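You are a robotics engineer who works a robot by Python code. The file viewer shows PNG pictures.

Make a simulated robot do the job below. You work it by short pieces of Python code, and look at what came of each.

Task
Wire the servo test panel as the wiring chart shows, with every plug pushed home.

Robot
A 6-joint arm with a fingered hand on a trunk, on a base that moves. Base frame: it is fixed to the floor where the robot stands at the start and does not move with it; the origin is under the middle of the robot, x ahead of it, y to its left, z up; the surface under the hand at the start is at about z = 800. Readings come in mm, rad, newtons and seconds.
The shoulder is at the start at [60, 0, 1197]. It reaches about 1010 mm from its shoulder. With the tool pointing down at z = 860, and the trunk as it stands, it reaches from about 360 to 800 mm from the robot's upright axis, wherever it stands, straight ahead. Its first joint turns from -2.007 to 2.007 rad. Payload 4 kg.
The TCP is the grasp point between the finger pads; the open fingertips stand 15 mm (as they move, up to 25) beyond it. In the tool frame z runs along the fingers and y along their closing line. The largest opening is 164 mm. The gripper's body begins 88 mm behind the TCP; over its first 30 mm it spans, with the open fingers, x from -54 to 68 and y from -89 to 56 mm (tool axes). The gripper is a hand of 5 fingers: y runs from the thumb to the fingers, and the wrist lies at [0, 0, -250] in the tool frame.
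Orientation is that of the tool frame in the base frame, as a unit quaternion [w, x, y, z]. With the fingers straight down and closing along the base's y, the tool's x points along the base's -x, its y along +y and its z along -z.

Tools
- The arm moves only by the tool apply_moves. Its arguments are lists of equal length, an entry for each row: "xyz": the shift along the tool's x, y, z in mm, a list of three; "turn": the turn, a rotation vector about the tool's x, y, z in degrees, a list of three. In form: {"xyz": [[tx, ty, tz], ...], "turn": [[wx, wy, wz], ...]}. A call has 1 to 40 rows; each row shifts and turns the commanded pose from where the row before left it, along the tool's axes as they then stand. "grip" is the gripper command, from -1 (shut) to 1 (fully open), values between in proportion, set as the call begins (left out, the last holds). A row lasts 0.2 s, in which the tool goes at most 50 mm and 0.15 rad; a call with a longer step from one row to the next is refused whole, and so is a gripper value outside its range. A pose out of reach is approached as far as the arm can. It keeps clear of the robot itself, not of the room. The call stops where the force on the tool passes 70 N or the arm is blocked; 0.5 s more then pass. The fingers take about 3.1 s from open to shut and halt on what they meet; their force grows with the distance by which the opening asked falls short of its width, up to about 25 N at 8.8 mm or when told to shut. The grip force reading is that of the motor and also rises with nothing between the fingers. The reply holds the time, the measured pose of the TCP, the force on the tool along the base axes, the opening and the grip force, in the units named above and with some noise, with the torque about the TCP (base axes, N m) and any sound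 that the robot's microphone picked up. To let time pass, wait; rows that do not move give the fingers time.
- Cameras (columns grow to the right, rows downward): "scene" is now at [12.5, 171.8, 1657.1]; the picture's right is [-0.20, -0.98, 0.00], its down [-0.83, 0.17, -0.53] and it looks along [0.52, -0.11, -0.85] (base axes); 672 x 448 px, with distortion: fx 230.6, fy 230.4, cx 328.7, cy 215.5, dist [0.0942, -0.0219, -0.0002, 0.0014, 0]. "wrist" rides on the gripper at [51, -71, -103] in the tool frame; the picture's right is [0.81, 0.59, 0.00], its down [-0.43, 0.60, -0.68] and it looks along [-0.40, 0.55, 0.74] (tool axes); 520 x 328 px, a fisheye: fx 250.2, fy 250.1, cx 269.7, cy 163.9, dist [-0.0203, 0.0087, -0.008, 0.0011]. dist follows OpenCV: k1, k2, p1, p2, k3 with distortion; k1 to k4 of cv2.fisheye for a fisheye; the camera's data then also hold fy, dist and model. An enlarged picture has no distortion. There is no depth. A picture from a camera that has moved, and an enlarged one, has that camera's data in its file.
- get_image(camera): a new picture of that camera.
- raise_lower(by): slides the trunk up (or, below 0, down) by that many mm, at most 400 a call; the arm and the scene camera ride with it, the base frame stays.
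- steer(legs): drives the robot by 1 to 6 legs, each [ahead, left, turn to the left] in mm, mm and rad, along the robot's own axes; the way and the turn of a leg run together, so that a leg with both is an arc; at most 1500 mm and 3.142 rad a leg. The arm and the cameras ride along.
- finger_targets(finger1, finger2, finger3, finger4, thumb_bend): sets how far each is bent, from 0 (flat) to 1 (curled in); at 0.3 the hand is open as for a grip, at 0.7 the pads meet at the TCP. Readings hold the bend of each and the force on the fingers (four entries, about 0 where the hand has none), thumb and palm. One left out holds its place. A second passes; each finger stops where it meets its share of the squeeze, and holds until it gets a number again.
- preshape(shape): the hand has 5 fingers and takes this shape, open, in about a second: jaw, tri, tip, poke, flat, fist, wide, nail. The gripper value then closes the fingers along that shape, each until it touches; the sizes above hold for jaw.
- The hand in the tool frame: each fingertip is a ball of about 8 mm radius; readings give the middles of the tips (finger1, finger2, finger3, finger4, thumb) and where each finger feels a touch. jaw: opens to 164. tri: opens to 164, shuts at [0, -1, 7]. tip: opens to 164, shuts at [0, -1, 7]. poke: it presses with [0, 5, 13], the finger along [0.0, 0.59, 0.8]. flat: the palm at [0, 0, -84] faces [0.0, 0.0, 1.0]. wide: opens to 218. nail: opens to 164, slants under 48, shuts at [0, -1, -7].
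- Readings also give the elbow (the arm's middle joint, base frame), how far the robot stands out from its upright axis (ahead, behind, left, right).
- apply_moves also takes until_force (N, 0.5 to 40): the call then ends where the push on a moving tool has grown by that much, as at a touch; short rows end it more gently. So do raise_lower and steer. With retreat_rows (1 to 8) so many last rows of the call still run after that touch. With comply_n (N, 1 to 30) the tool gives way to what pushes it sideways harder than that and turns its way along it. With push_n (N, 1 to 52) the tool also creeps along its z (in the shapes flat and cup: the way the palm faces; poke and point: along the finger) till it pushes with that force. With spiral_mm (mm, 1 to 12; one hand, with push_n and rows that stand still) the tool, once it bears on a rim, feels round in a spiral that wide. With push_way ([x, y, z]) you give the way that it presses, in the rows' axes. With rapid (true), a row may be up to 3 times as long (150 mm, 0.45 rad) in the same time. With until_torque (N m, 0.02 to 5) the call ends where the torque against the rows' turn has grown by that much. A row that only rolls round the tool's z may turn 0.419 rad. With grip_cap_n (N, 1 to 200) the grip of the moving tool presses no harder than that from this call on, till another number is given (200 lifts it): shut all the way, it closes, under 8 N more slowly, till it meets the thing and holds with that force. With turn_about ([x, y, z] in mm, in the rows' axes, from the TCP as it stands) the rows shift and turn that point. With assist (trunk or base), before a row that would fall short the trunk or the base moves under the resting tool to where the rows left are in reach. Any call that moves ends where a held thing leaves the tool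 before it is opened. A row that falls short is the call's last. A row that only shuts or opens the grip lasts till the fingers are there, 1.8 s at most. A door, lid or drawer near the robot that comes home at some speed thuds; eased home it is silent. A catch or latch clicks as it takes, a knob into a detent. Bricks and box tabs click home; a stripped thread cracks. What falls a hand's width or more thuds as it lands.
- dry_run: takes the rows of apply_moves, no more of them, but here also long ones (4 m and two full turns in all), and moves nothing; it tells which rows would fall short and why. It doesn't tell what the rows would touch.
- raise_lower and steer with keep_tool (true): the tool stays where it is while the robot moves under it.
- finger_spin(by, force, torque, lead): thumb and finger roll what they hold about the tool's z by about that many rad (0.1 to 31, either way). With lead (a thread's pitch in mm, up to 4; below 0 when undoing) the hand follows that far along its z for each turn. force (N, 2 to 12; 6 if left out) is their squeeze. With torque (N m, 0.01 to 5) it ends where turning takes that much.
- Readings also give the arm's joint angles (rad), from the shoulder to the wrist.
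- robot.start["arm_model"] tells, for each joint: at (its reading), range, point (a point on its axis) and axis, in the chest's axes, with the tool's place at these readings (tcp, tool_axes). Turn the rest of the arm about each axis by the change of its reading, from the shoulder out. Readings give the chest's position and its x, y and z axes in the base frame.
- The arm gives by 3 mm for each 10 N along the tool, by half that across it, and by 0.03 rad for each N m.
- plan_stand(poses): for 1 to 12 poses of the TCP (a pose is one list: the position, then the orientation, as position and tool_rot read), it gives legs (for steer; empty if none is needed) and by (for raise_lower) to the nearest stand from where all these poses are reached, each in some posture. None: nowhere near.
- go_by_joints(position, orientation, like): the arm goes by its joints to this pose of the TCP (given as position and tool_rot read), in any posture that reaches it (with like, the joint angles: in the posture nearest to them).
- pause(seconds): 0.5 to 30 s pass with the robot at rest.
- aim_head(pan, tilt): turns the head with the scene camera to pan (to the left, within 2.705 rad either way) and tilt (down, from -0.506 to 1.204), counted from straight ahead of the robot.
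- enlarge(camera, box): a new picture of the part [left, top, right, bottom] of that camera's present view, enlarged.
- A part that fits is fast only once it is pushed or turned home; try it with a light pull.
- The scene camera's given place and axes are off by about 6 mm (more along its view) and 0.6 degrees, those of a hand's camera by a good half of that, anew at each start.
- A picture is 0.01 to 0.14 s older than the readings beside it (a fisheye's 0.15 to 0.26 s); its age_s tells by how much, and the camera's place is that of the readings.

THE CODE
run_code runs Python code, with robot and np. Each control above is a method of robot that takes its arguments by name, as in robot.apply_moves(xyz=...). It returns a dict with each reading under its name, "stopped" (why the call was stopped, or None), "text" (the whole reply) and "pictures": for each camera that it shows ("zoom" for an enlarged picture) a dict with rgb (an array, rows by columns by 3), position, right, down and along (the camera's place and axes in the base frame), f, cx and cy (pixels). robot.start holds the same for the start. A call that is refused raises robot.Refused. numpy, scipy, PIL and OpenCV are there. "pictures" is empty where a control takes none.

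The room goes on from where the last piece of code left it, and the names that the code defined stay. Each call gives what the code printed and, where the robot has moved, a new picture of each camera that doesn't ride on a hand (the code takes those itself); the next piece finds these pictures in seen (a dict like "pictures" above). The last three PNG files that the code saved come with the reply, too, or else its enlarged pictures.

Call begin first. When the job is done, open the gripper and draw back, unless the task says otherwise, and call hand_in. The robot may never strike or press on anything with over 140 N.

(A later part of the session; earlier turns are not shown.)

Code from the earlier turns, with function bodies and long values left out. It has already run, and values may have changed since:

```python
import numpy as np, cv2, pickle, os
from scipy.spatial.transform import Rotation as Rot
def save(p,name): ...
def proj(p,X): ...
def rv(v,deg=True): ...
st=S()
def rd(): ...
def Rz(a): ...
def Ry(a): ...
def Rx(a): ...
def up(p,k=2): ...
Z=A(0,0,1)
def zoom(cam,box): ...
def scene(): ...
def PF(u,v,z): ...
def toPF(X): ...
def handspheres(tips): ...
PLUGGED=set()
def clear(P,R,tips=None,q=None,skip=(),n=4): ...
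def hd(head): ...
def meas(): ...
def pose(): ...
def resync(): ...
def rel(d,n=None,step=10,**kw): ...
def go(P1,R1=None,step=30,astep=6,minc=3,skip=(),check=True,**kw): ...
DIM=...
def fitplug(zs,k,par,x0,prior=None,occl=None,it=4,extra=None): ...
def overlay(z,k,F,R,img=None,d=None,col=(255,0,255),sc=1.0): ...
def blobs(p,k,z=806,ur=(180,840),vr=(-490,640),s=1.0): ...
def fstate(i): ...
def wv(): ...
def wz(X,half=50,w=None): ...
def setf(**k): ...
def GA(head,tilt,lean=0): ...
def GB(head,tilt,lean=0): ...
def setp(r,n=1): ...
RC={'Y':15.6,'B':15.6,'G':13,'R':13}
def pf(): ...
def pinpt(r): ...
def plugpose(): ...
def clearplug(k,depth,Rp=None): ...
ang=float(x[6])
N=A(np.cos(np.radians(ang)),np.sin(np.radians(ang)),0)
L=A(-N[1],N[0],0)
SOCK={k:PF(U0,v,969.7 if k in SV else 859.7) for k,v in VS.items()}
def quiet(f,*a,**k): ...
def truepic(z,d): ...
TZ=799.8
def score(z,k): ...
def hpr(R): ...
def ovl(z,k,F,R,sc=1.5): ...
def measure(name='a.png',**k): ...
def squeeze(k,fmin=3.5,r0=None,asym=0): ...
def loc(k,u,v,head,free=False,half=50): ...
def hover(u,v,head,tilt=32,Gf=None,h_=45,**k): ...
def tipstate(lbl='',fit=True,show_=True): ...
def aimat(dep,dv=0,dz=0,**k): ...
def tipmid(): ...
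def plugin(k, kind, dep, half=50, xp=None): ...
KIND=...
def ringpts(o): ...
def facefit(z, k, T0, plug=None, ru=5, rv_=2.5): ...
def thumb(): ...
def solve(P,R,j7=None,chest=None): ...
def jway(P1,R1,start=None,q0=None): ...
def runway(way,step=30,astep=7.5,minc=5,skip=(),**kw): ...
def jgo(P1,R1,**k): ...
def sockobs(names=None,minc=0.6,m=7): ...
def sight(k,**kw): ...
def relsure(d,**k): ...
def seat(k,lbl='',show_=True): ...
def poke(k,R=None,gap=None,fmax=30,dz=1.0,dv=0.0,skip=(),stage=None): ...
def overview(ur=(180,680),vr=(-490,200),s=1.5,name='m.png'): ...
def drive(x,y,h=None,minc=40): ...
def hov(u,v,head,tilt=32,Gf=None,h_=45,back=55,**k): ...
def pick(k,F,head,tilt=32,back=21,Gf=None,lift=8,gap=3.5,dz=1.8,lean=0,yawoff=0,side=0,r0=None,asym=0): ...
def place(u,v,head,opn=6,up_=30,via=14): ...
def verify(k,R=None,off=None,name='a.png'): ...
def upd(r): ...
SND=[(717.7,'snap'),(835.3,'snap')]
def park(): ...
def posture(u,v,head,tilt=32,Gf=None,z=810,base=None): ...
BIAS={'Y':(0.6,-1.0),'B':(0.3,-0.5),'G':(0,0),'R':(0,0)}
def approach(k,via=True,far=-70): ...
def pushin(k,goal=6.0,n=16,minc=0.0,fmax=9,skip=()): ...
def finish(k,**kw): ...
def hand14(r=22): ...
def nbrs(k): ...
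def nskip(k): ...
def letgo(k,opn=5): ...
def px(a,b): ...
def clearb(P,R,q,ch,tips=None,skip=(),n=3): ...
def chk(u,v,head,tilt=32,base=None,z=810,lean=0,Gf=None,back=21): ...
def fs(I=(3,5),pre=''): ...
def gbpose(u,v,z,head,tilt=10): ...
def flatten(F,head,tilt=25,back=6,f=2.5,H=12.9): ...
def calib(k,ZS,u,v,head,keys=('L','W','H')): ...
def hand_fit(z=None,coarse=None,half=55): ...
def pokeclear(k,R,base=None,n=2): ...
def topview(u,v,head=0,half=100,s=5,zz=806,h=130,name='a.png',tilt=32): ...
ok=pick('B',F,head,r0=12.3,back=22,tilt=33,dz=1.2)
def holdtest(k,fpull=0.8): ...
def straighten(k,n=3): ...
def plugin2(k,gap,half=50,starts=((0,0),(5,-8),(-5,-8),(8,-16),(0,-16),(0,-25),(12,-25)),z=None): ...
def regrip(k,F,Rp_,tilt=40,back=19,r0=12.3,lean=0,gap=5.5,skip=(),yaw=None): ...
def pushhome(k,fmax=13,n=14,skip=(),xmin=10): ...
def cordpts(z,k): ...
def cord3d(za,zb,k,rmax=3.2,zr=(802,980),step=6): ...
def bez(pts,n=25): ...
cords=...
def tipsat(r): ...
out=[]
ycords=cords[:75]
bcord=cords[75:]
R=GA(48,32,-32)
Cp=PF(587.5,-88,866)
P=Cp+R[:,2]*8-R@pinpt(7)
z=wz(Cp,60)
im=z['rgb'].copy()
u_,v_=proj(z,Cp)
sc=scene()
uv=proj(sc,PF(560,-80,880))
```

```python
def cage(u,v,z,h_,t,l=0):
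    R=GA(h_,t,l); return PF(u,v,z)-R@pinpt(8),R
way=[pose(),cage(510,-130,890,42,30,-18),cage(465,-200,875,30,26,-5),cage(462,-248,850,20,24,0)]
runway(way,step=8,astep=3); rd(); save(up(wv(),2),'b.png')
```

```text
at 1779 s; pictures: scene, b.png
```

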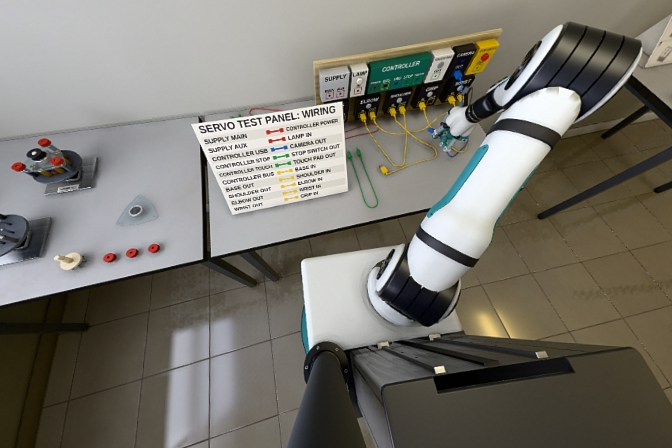

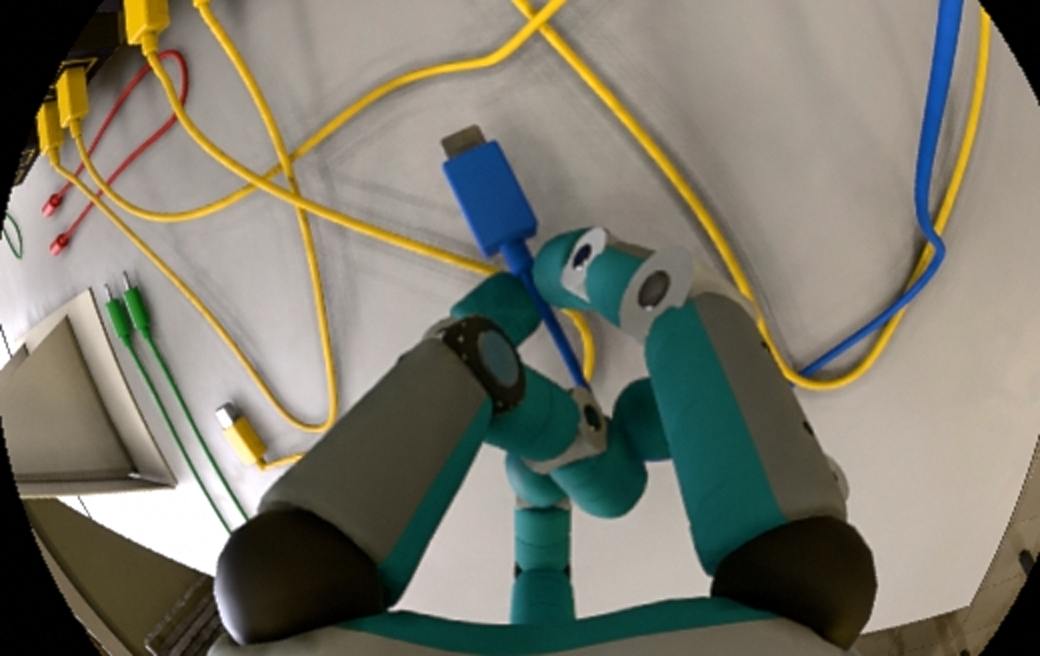

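```python
P,R=cage(466,-246,812.5,15,22,0); quiet(go,P,R,check=False,step=4,until_force=2.5); setp(14); setp(21); relsure(Z*45,step=8); rd()
w=wv(); print(blobs(w,'B')); save(up(w,2),'b.png')
```

```text
[(509.3, -241.2, -11.4, 561)]
at 1785 s; pictures: scene, b.png
```

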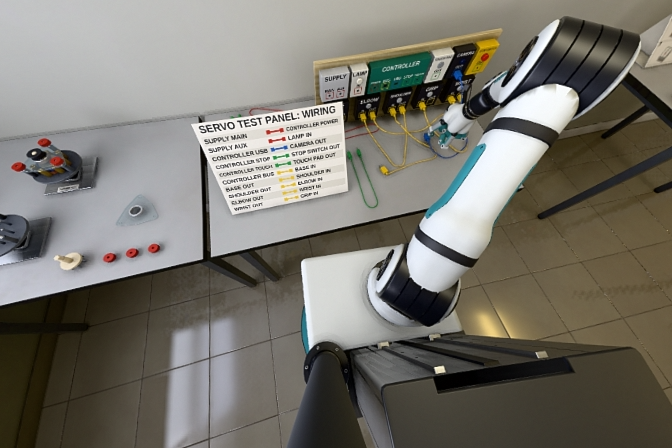

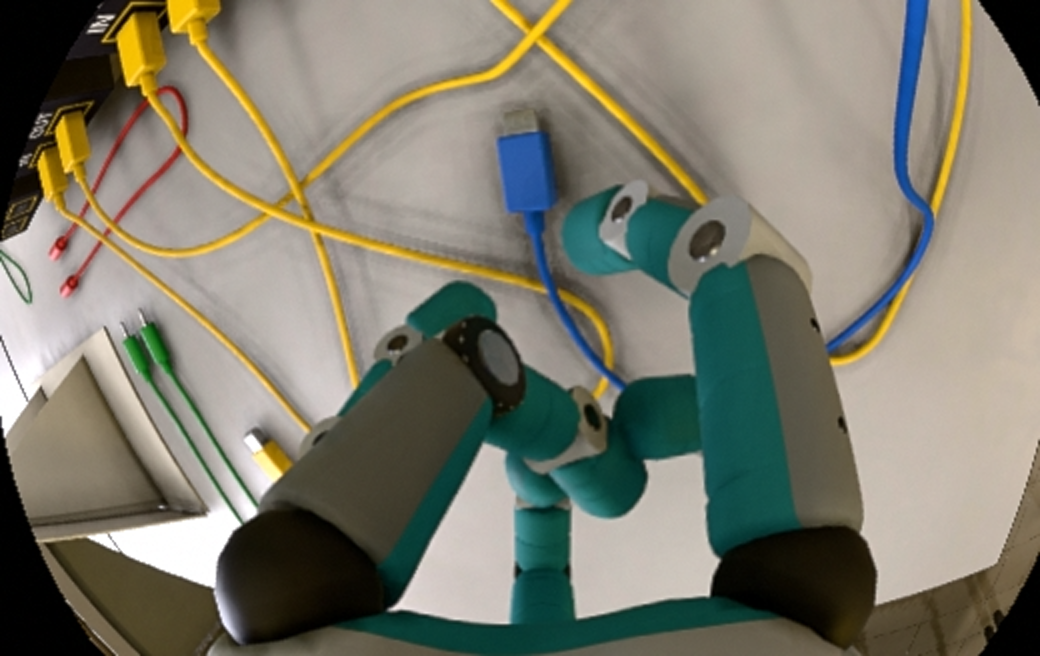

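```python
k='CAM'; R=GA(0,36); P=SOCK[k]-N*62+Z*14-R@pinpt(15); rel(Z*60-N*30); PLUGGED.discard(k)
jgo(P-N*25+Z*25,R); go(P,R,step=10); rd(); st.sk=None; sight(k); F,Rp_,im,n=plugin2(k,0.0,starts=((0,-6),(0,0))); save(im,'b.png')
def fork(k,F,Rp_,tilt=36,back=35.5,r0=9.3,ropen=17,lean=0,yaw=None,skip=(),dz=0):
    kind=KIND[k]; e=hpr(Rp_); G=F-Rp_[:,0]*back+Z*dz; R=GA(e[0]*0.5 if yaw is None else yaw,tilt,lean); P=G-R@pinpt(10.5)
    if abs((fstate(1)[0]+fstate(4)[0])/2-ropen)>3: setp(ropen)
    P0=pose()[0]
    if np.linalg.norm(P0-P)>12: go(P-N*4+Z*max(0,min(12,(P0-P)[2])),R,step=6,astep=4,skip=skip,minc=0)
    go(P,R,step=3,minc=0,skip=skip); setp(r0); rd(); fs((1,4))
    P,R=pose(); st.k=kind; st.Rh=R.T@Rp_; st.Fh=R.T@(F-P)
    return seat(k,'fork')
assert n>150
fork(k,F,Rp_); save(ovl(st.z,'B',*plugpose()),'a.png')
```

```text
sight [ 0.54  0.96 -0.02] rms 0.04 STOP TOUCH TP
in socket: front [-0.18  0.61 -0.9 ] hpr [-1.34 -3.26 -0.26] 307 0.028
 f1[11.13 -0.59  5.7 ] F=5.8 t=[7.6, -8.2, 10.0] f4[9.76 1.56 5.8 ] F=4.1 t=[-6.6, -7.3, 10.5] ft [-2.8, -0.7, 0.8]
fork gap 0.5 tip [7.96 0.11 0.28] hpr [-1.54 -1.18 -0.26] pinch [35.81  1.13  0.82] F [-3.03 -0.2  -0.41] (5.8, 4.1) face q24 1.0 0.1
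at 1796 s; pictures: scene, b.png, a.png
```

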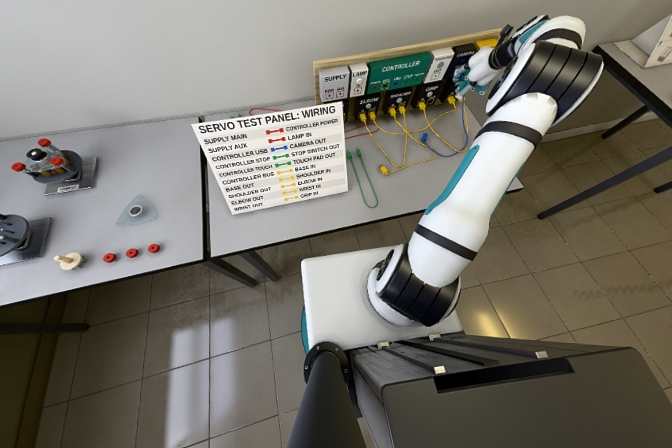

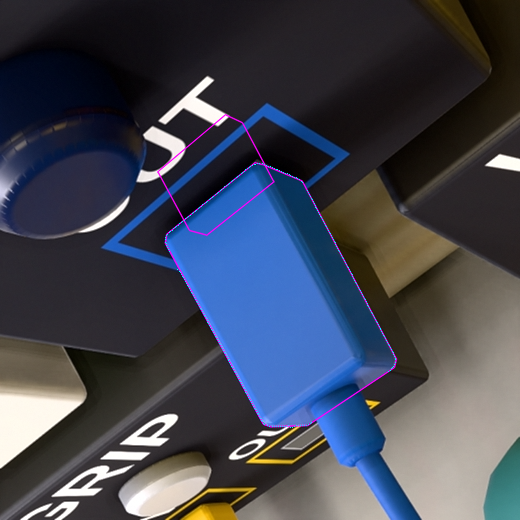

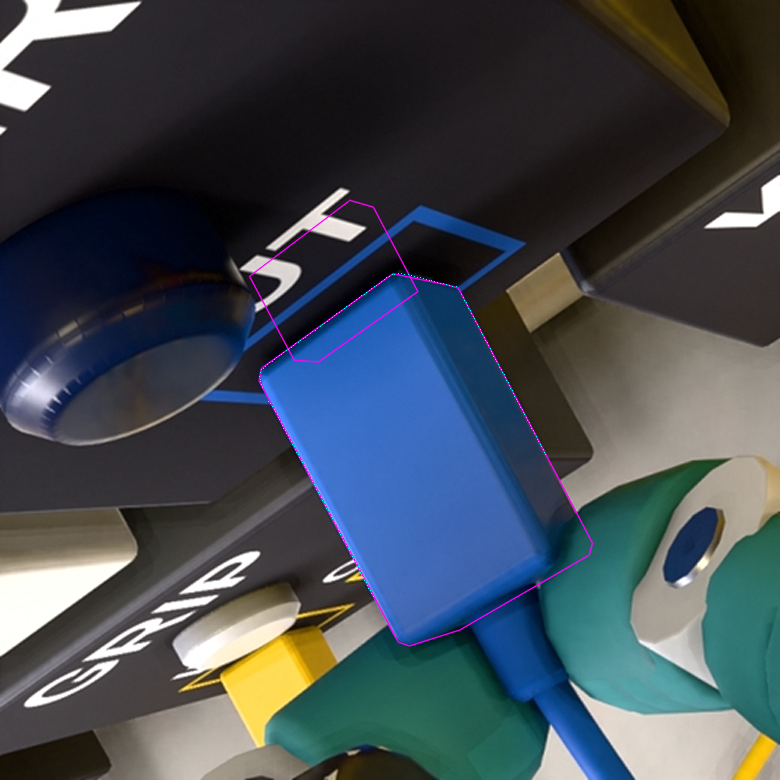

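```python
for i in range(9):
    rel(N*1.5,n=2,filt=0); rd(); g,t,e=seat(k,show_=False); f=toPF(st.r['mean force']); print(f"gap {g:.1f} hpr{np.round(e,1)} rel{np.round(st.rel,1)} F{np.round(f,1)} {pf()}",np.round([fstate(1)[0],fstate(4)[0]],1))
    if f[0]<-12.5 or abs(e[0])>6 or abs(e[1])>6 or st.rel[0]<30: break
save(ovl(st.z,'B',*plugpose()),'a.png')
relsure(-N*(i*1.5+3),step=2); setp(18); relsure(-N*12+Z*10,step=4); rd(); resync(); sight(k); F,Rp_,im,n=plugin2(k,0.0,starts=((0,-2),(0,-6))); save(im,'b.png'); PLUGGED.add(k)
```

```text
gap 0.4 hpr[-1.4 -0.7 -1. ] rel[35.6  0.9  1.2] F[-5.2 -0.3  0.2] (7.3, 4.8) [11.1  9.8]
gap 0.2 hpr[-0.7 -3.1  0.2] rel[34.4  0.1  1.4] F[-7.7 -0.2 -0.5] (6.4, 5.8) [ 9.5 10.6]
gap -0.3 hpr[-0.4 -1.5 -0.1] rel[35.9  0.3  1.9] F[-13.   -0.6   0.1] (8.5, 7.3) [ 9.4 10.6]
sight [ 0.11 -0.06  0.46] rms 0.04 TOUCH TP
in socket: front [ 0.28  0.27 -0.81] hpr [-0.32 -0.47  0.07] 308 0.028
at 1804 s; pictures: scene, a.png, b.png
```

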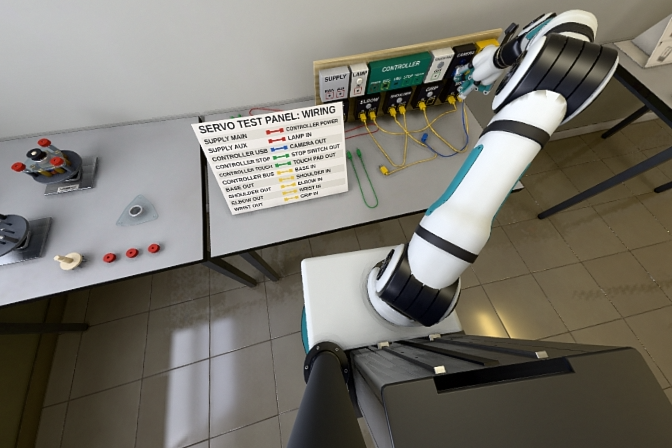

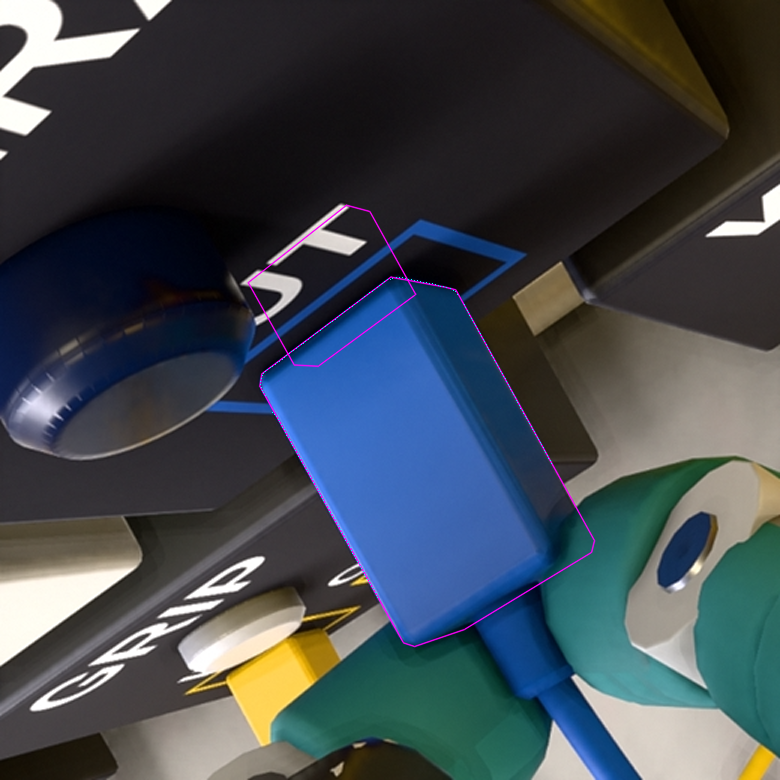

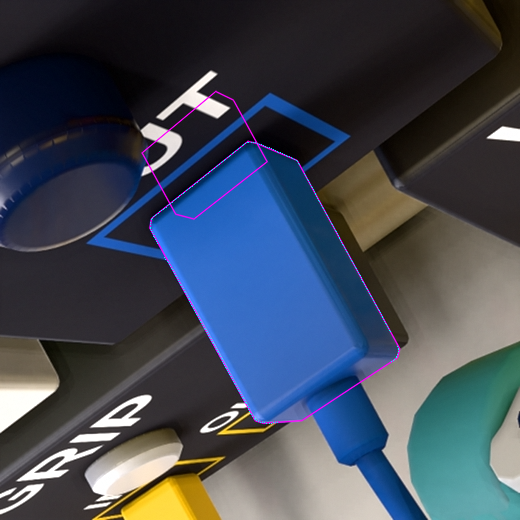

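```python
def forkhome(k,fmax=17,n=22,skip=(),xmin=29.5):
    gap,t,e=seat(k,show_=False); st.snd=False; out='steps'; log=[]
    for i in range(n):
        lev=st.rel[0]+DIM[st.k]['Lm']-0.5*max(t[0],0); f=toPF(st.r['mean force']); big=max(abs(e[0]),abs(e[1]))>3.5
        corr=L*np.clip(np.radians(e[0])*lev*0.6+f[1]*0.12,-2,2)+Z*np.clip(-np.radians(e[1])*lev*0.6+f[2]*0.08,-2,2)
        adv=np.clip((2.5+f[0])*0.45,-0.5,1.0) if big else (1.2 if f[0]>-7 else 0.9)
        quiet(rel,N*adv+corr,n=2,filt=0); rd(); gap,t,e=seat(k,show_=False); c=clear(*meas(),skip=skip)[0]; f=toPF(st.r['mean force'])
        log.append(f"gap {gap:.1f} hpr{np.round(e,1)} rel{np.round(st.rel,1)} F{np.round(f,1)} {pf()} {c if c[0]<3 else ''}")
        if st.snd: out='snap'
        elif st.inf['n']<50: out='blind'
        elif st.rel[0]<xmin or abs(st.rel[2])>5.5: out='slip'
        elif c[0]<1.0: out='near '+c[1]
        elif f[0]<-fmax or abs(f[1])>5 or abs(f[2])>5: out='force'
        elif max(abs(e[0]),abs(e[1]))>24: out='tilt'
        else: continue
        break
    if out=='snap':
        for j in range(3):
            if f[0]<-8 and gap<0.6: break
            quiet(rel,N*1.0,n=2,filt=0); rd(); gap,t,e=seat(k,show_=False); f=toPF(st.r['mean force']); log.append(f"+ gap {gap:.1f} hpr{np.round(e,1)} F{np.round(f,1)}")
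    print('\n'.join(log if out!='snap' else log[:2]+['..']+log[-3:])); print(out,len(log)); return out
def unfork(k,ro=17,name='a.png'):
    f=toPF(st.r['mean force']); relsure(N*max(f[0]*0.4-0.5,-7),step=2); setp(ro); relsure(-N*12+Z*10,step=4); rd(); resync(); quiet(sight,k)
    F,Rp_,im,n=plugin2(k,0.0,starts=((0,-1),(0,-6),(4,-3),(-4,-3))); save(im,name); return -(F-st.T)@N
def slideback(k,back=37.5):
    f=toPF(st.r['mean force']); kind=st.k
    if abs(f[0])>0.6: rel(N*np.clip(f[0]*0.55,-4.5,1),n=2,filt=0)
    r1,r4=max(fstate(1)[0],RC[kind]-1.5),max(fstate(4)[0],RC[kind]-1.5); x,zz=st.rel[0],st.rel[2]
    setf(f1=r1+4.5,f4=r4+4.5); print('open',pf(),end=' ')
    relsure(-N*(back-x+2),step=3); rd(); quiet(sight,k)
    F,Rp_,im,n=plugin2(k,st.gap); st.gap=-(F-st.T)@N; return F,Rp_,im,n
k='USB'; rel(-N*30+Z*10); hov(509,-241,-11); F,head,im=loc('B',509,-241,-11,free=True); save(im,'b.png')
ok=pick('B',F,head,r0=12.3,back=22,tilt=34,dz=1.2); print(ok); print(clearplug(k,4))
if ok:
    approach(k); save(ovl(st.z,'B',*plugpose()),'a.png')
```

```text
loc [ 508.35 -239.24  805.68] [-39.79  -0.24   1.13] 284 0.019
Traceback (most recent call last):
  File "code171", line 33, in <module>
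    ok=pick('B',F,head,r0=12.3,back=22,tilt=34,dz=1.2); print(ok); print(clearplug(k,4))
Exception: path bad {'q': array([ 0.48,  0.68,  0.  ,  1.85, -1.24,  0.07,  4.49]), 'margin': -1.49, 'err': 0.0, 'dq': 1.32, 'clear': (20.4, 'table', 'f2l1')}
at 1809 s; pictures: scene, b.png
```

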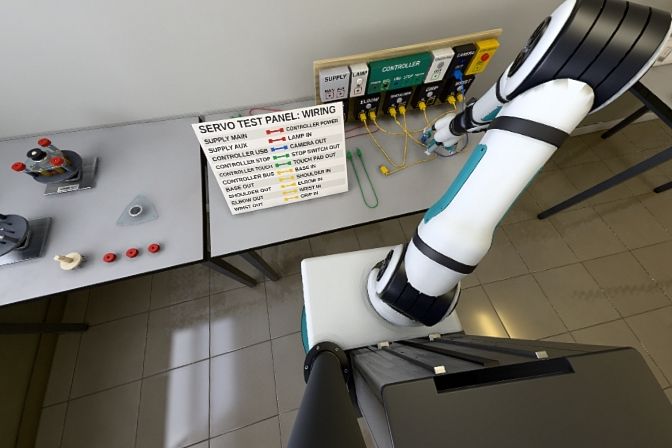

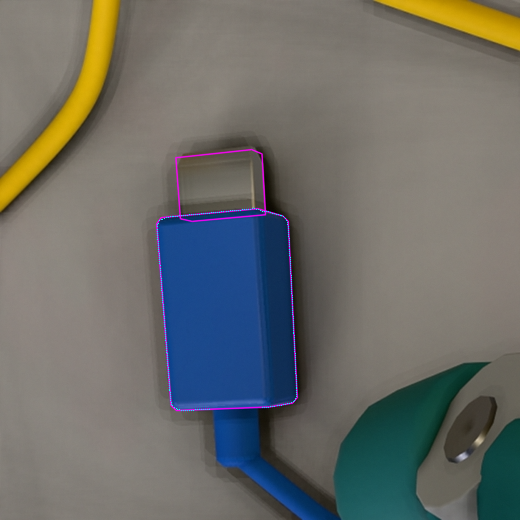

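```python
def reorient(kind,u,v,head,u2,v2,head2,back=15,tilt=12,r0=12.6,lift=14,free=True):
    R=GB(head,tilt); P=PF(u,v,TZ+55)-hd(head)*30-R@pinpt(15); P0=pose()[0]
    if abs(Rot.from_matrix(pose()[1].T@R).magnitude())>0.7:
        if P0[2]<TZ+110: rel(Z*(TZ+110-P0[2]),step=15)
        jgo(P+Z*60,R)
    jgo(P,R); rd(); F,head,im=loc(kind,u,v,head,free=free); save(im,'b.png')
    ok=pick(kind,F,head,tilt=tilt,back=back,Gf=GB,r0=r0,dz=1.0)
    if ok: place(u2,v2,head2,up_=45,via=lift); rd(); F,head,im=loc(kind,u2,v2,head2,free=True); save(im,'c.png')
    return F,head
F,head=reorient('B',508,-239,-40,512,-232,22); save(up(wv(),2),'a.png')
```

```text
loc [ 509.18 -239.92  804.81] [-40.01   0.58  -0.14] 195 0.027
touch z [809.  809.6] (0.3, 0.0) squeeze r=12.6  f1[14.27  0.43  7.3 ] F=4.9 t=[7.9, -3.0, 6.3] f4[15.06 -0.9   6.9 ] F=5.0 t=[-8.9, -3.6, 6.8] ft [-0.5, -0.3, 0.4]
plug [ 510.68 -240.08  813.06] hpr [-36.04  -0.02  -2.25] from pinch [14.82 -0.54 -4.96] n 123 0.021 F (4.8, 4.9)
 f1[16.29  0.67  7.7 ] F=4.8 t=[8.7, -4.8, 7.1] f4[15.06 -0.9   6.9 ] F=4.9 t=[-7.8, -4.2, 6.5] ft [-0.4, -0.2, 0.3]
loc [ 512.06 -233.46  805.36] [1.92 0.76 0.42] 300 0.025
at 1833 s; pictures: scene, b.png, c.png, a.png
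```

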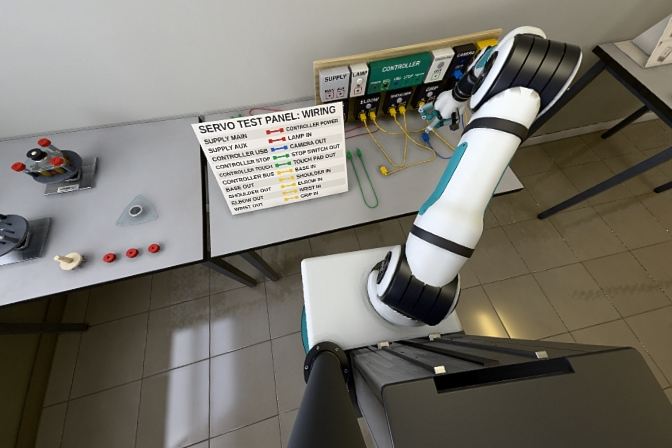

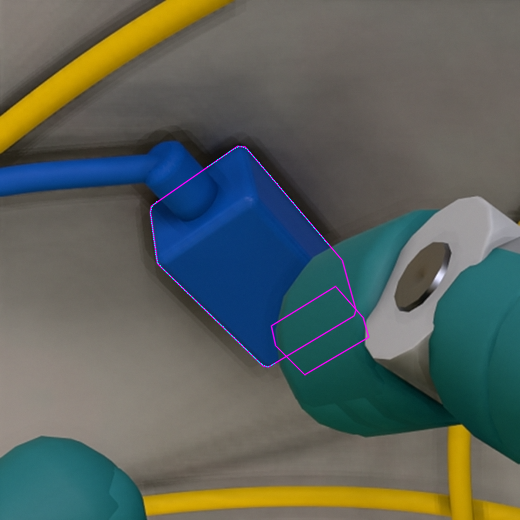

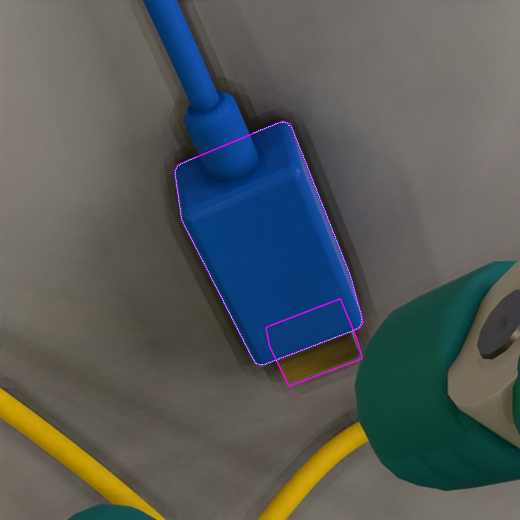

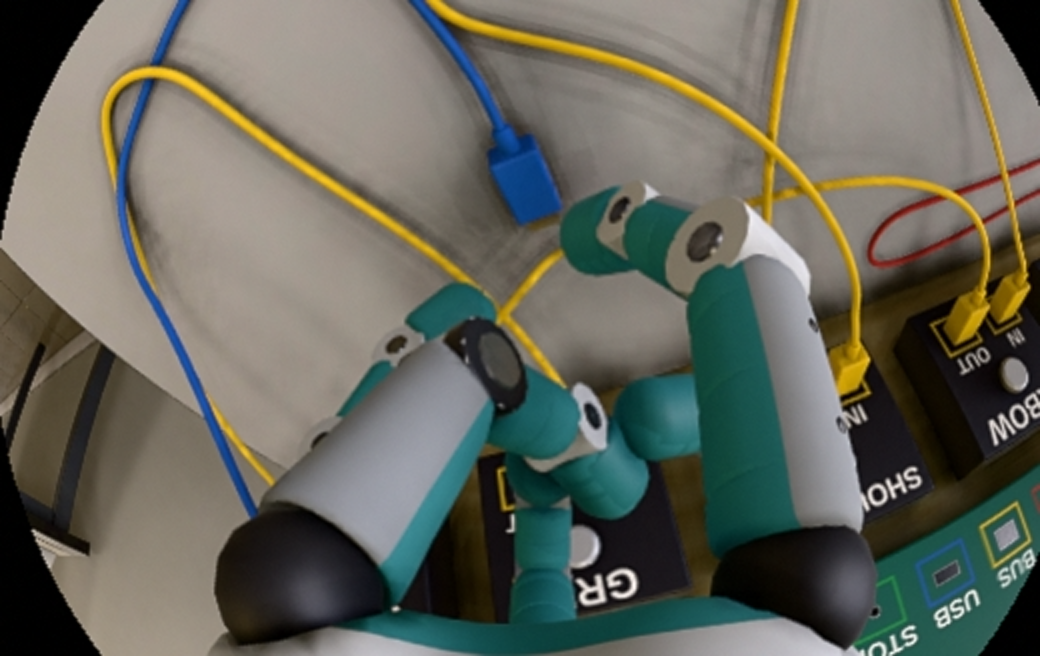

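```python
rel(Z*70-N*40+L*40,step=15); jgo(PF(455,-200,935),GA(2,32)); hov(512,-233,2); F,head,im=loc('B',512,-233,2,free=True); save(im,'b.png')
k='USB'; ok=pick('B',F,head,r0=12.3,back=22,tilt=34,dz=1.2); print(ok); print(clearplug(k,4))
if ok:
    approach(k); save(ovl(st.z,'B',*plugpose()),'a.png')
```

```text
loc [ 512.55 -232.66  804.25] [ 2.18  0.36 -0.32] 284 0.018
touch z [809.4 810. ] (0.1, 1.9) squeeze r=12.3  f1[14.29 -0.61  9.5 ] F=7.8 t=[9.5, -3.9, 9.8] f4[14.14 -0.49  8.9 ] F=8.4 t=[-10.2, -3.8, 9.8] ft [-0.9, -0.6, 4.4]
plug [ 512.81 -231.36  811.29] hpr [ 1.38 -0.71 -0.41] from pinch [22.2   0.32 -4.59] n 166 0.018 F (5.9, 6.0)
 f1[14.29 -0.61  9.5 ] F=5.9 t=[7.8, -5.0, 9.2] f4[14.14 -0.49  8.9 ] F=6.0 t=[-8.7, -4.5, 7.9] ft [-0.4, -0.2, 0.7]
True
(0.75, 0.0, [(17.4, 'upper', 'f1l2'), (41.9, 'lower', 'f1l2'), (49.4, 'board', 'f1l2'), (60.2, 'knob', 'f1l2')])
sight [0.01 1.19 0.1 ] rms 0.06 POWER BUS STOP
at -3 gap 11.5 tip [-2.96  1.6  -0.19] hpr [ 0.32 -1.37  0.18] pinch [22.49  0.71 -4.17] F [-0.2  -0.4   0.31] (6.0, 5.8) face q31 0.1 -0.9
at 1863 s; pictures: scene, b.png, a.png
```

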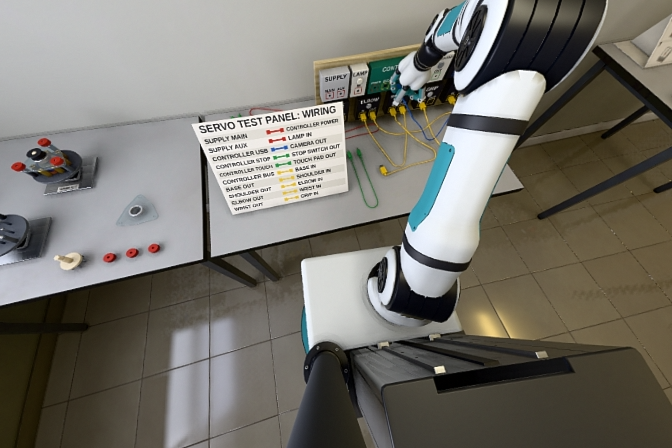

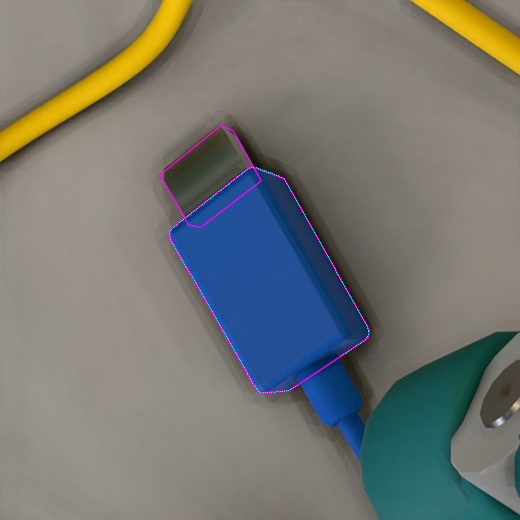

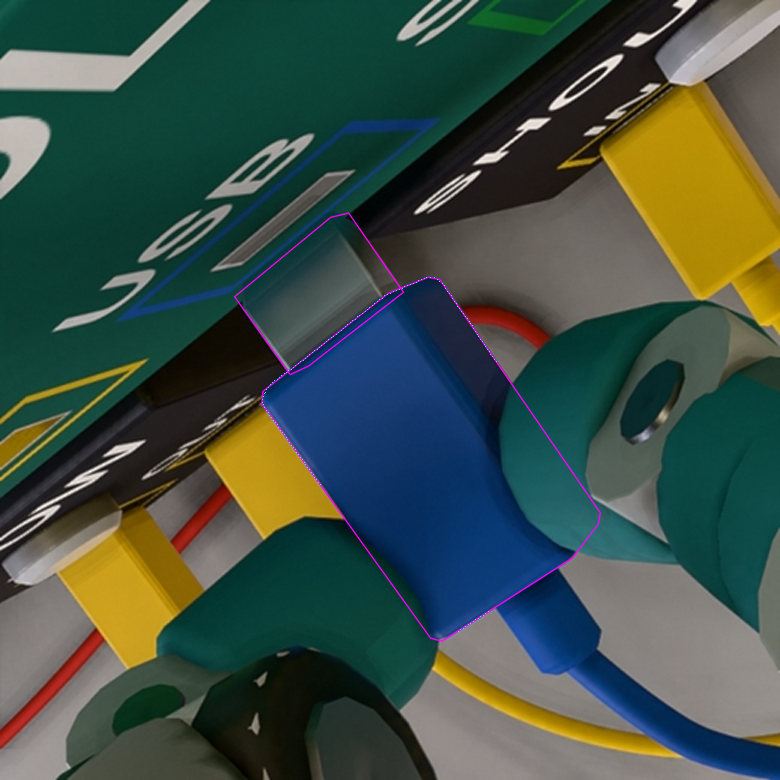

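```python
BIAS['B']=(0.8,-0.7)
res_=pushin(k,goal=5.9,fmax=7.0)
if res_=='in' or (res_ in('force','slip') and st.gap<6.3):
    hok=holdtest(k,0.6); print(hok)
    if hok:
        F,Rp_,im,n=slideback(k); save(im,'a.png')
```

```text
gap 6.3 tip[ 1.19 -2.12] hpr[ 1.1 -0.4  0.2] x21.5 z-4.4 F[-5.5 -0.3  0.5] 
gap 5.6 tip[ 1.26 -1.97] hpr[ 0.9 -0.5  0.2] x21.0 z-4.2 F[-5.6 -0.6  0.5] 
in 8
holdtest 5.5:-3.6 5.5:-2.0 5.5:-1.0 5.5:0.4 5.5:1.5
True
open (0.2, 0.0) in socket: front [-4.74 -0.92 -3.57] hpr [ 12. -25.   0.] 0 9
at 1882 s; pictures: scene, a.png
```

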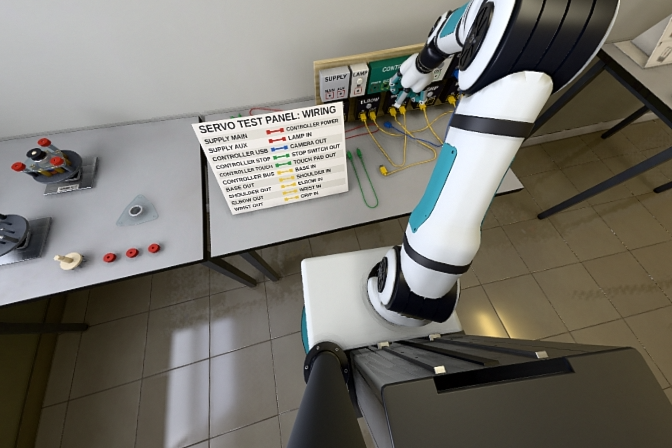

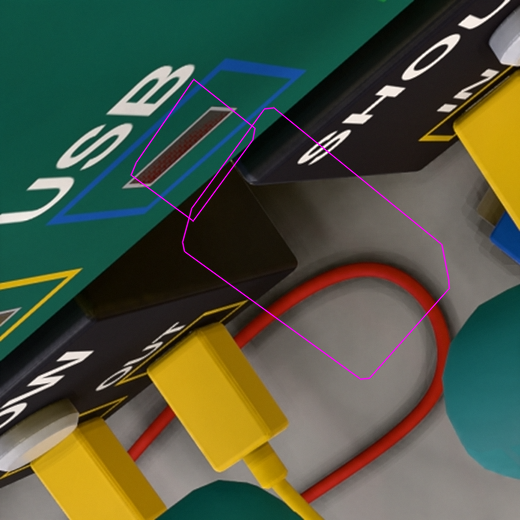

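```python
print(SND[-3:]); rel(-N*60+Z*20,step=12); z=topview(550,-160,head=0,half=120,s=4.2,h=170,tilt=40); za=z; save(z['rgb'],'b.png')
park(); overview()
```

```text
[(1267.9, 'snap'), (1518.9, 'snap'), (1631.1, 'snap')]
at 1889 s; pictures: scene, a.png, b.png, m.png
```

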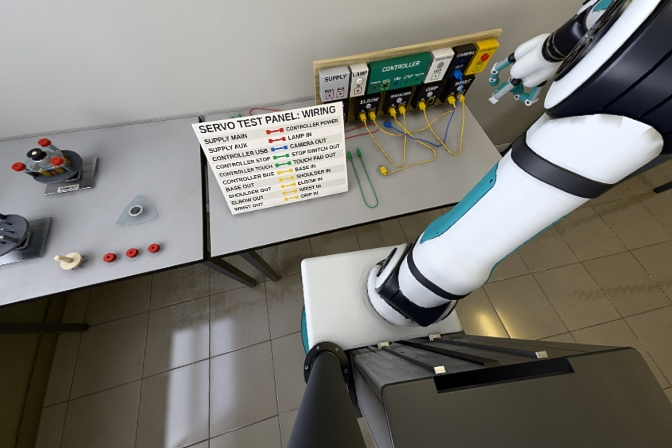

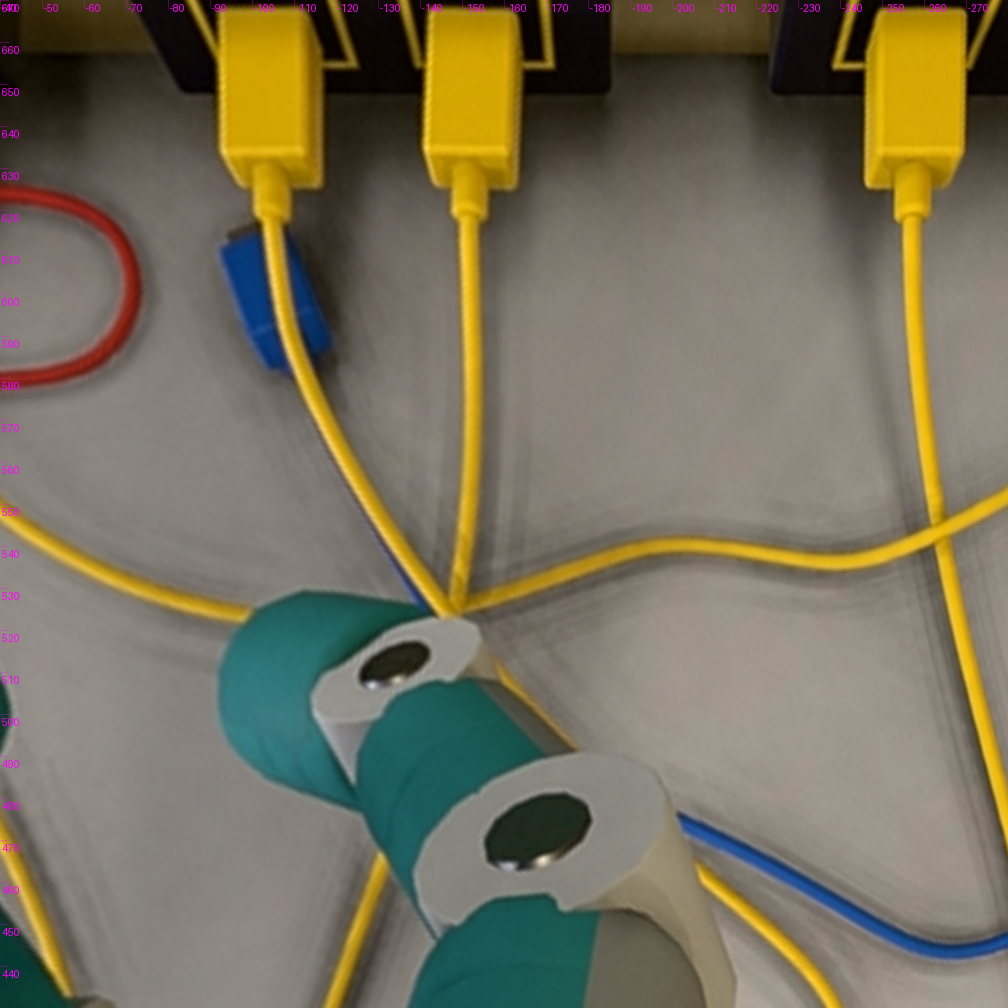

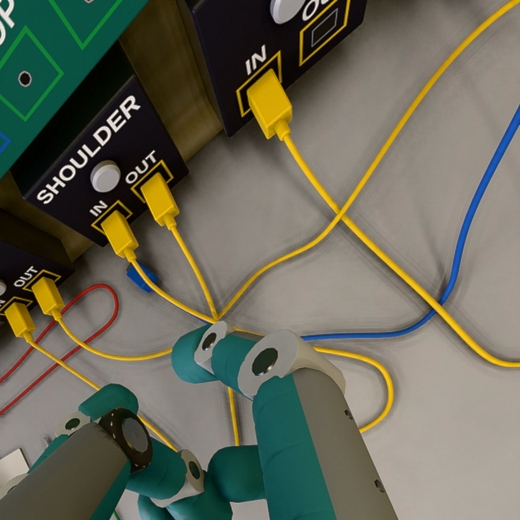

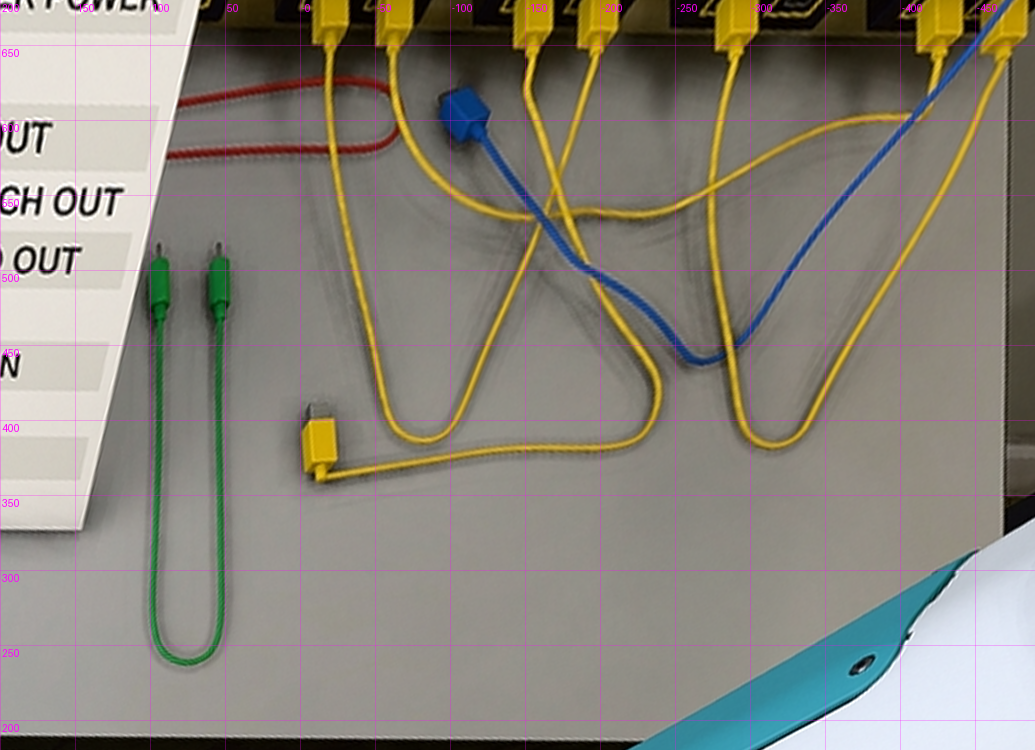

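```python
R=GA(0,40); jgo(PF(450,-30,960)-R@pinpt(15),R); rd(); zb=wz(PF(540,-150,825),130)
go(PF(400,-150,930)-GA(0,50)@pinpt(15),GA(0,50)); rd(); zc=wz(PF(540,-150,825),130); print(toPF(zb['position']),toPF(zc['position']))
c3=cord3d(zb,zc,'B',zr=(801,900)); c3=c3[np.argsort(-c3[:,1])]; print(np.round(c3[::2]))
best=None
for h_ in (15,30):
  for r_ in (0,90):
   for p_ in (10,25):
    R0=Rz(ang+h_)@Ry(p_)@Rx(r_); F0=PF(608,-99,809)
    par=lambda x:(F0+R0@x[:3],R0@rv(x[3:]),None)
    o=fitplug([zb,zc],'B',par,np.zeros(6),lambda x:np.r_[x[:3]*0.02,x[3:]*0.005],None,it=5)
    if best is None or o[1]>best[1]: best=(par(o[0]),o[1])
Fb,Rb,_=best[0]; print(toPF(Fb),hpr(Rb),best[1])
save(np.hstack([overlay(zb,'B',Fb,Rb),overlay(zc,'B',Fb,Rb)]),'a.png')
```

```text
[ 432.4   -81.62 1086.35] [ 361.07 -201.91 1051.56]
[[ 572. -116.  817.]
 [ 545. -130.  822.]
 [ 531. -139.  824.]
 [ 516. -147.  827.]
 [ 500. -159.  826.]
 [ 490. -166.  828.]
 [ 479. -167.  854.]
 [ 485. -167.  836.]
 [ 463. -168.  896.]
 [ 475. -184.  840.]
 [ 473. -192.  835.]
 [ 469. -202.  834.]
 [ 465. -211.  833.]
 [ 459. -213.  840.]
 [ 447. -218.  860.]
 [ 454. -239.  814.]
 [ 443. -267.  808.]
 [ 444. -273.  804.]]
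[ 610.5  -100.63  805.68] [21.09 22.06  1.78] 0.5945945945945946
at 1895 s; pictures: scene, a.png
```

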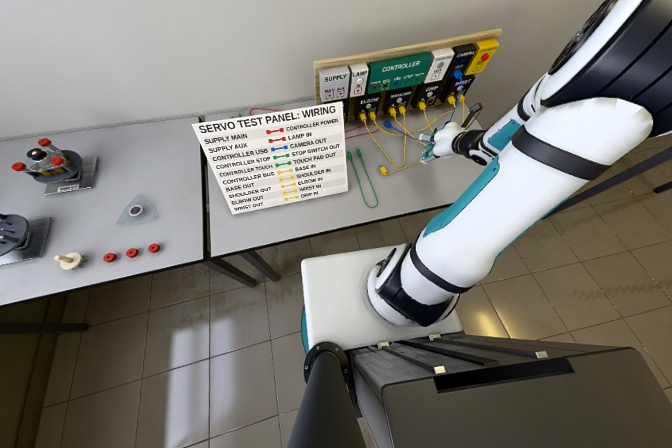

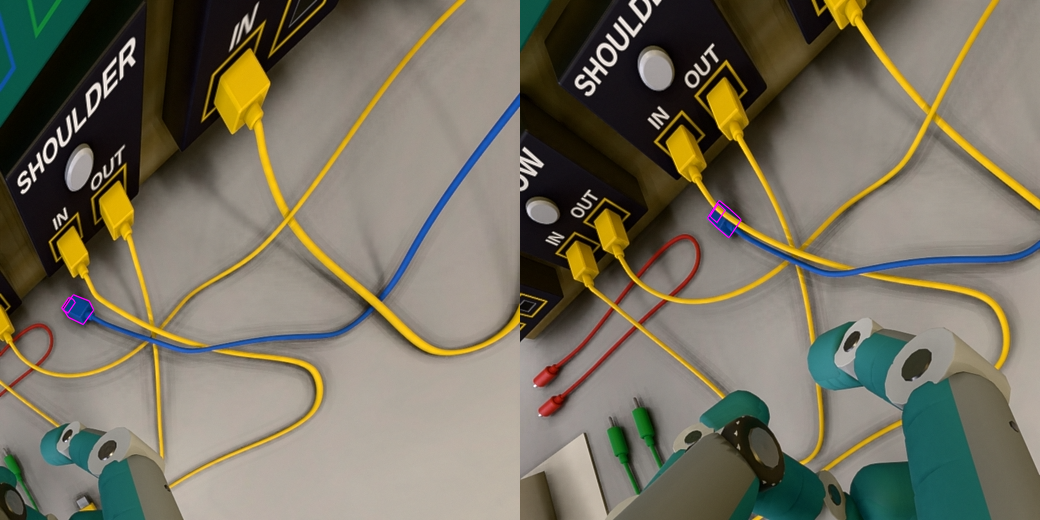

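```python
X=PF(500,-305,870); za=wz(X,150)
go(PF(390,-260,900)-GA(10,55)@pinpt(15),GA(10,55)); rd(); zb=wz(X,150); print(toPF(za['position']),toPF(zb['position']))
c3=cord3d(zb,za,'B',zr=(801,975),step=5); c3=c3[c3[:,1]<-250]; c3=c3[np.argsort(c3[:,2])]; print(np.round(c3[::3]))
save(np.hstack([za['rgb'],zb['rgb']]),'a.png')
```

```text
[ 361.07 -201.91 1051.56] [ 349.68 -319.21 1017.59]
[[ 447. -282.  802.]
 [ 464. -297.  808.]
 [ 477. -300.  826.]
 [ 488. -301.  844.]
 [ 497. -304.  860.]
 [ 501. -306.  867.]
 [ 504. -307.  872.]
 [ 507. -308.  877.]
 [ 510. -310.  882.]
 [ 513. -312.  890.]
 [ 516. -313.  896.]
 [ 520. -315.  902.]
 [ 521. -316.  904.]
 [ 524. -317.  908.]
 [ 526. -318.  912.]
 [ 530. -320.  918.]
 [ 531. -321.  920.]
 [ 414. -251.  930.]]
at 1897 s; pictures: scene, a.png
```

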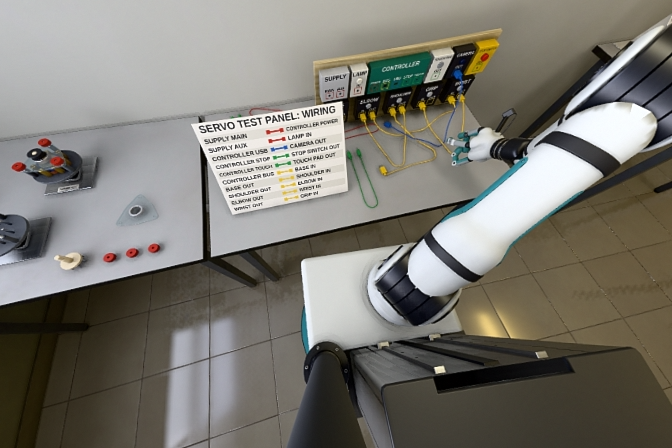

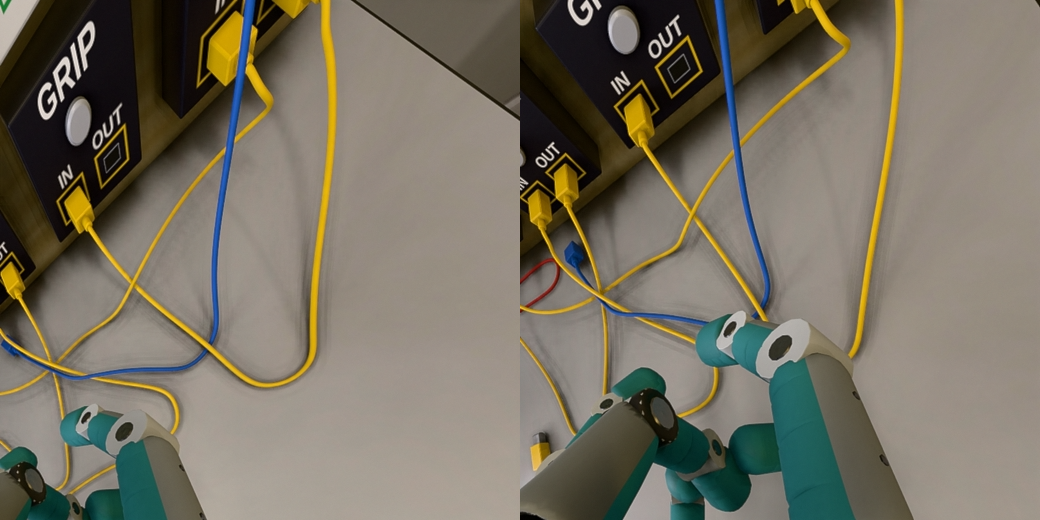

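```python
R=GA(-3,62); Cp=PF(506,-308,875); P=Cp+R[:,2]*9-R@pinpt(8); setp(19)
print(clear(P,R),solve(P,R)); go(P-R[:,2]*45,R,step=15); go(P,R,step=6); rd(); z=wz(Cp,70); im=z['rgb'].copy(); u_,v_=proj(z,Cp); cv2.circle(im,(int(u_),int(v_)),4,(255,0,255),1); save(im,'a.png')
setp(6); rd(); fs((1,4))
quiet(go,P+PF(-60,-55,5),R,step=6,until_force=2.5); rd(); print(st.r['mean force']); save(up(wv(),2),'b.png'); overview()
```

```text
[(27.6, 'table', 'f2l0'), (79.5, 'plugGI', 'f4l2'), (80.5, 'plugWI', 'f1l2'), (95.5, 'knob', 'f4l2')] (0.6415902231774866, array([0.83, 0.87, 0.  , 1.66, 1.86, 0.77, 0.67]))
 f1[7.87 0.04 6.1 ] F=0.1 t=None f4[ 7.66 -0.7   6.1 ] F=0.0 t=None ft [0.1, 0.5, -0.4]
[0.31, 0.04, 0.57]
at 1908 s; pictures: scene, a.png, b.png, m.png
```

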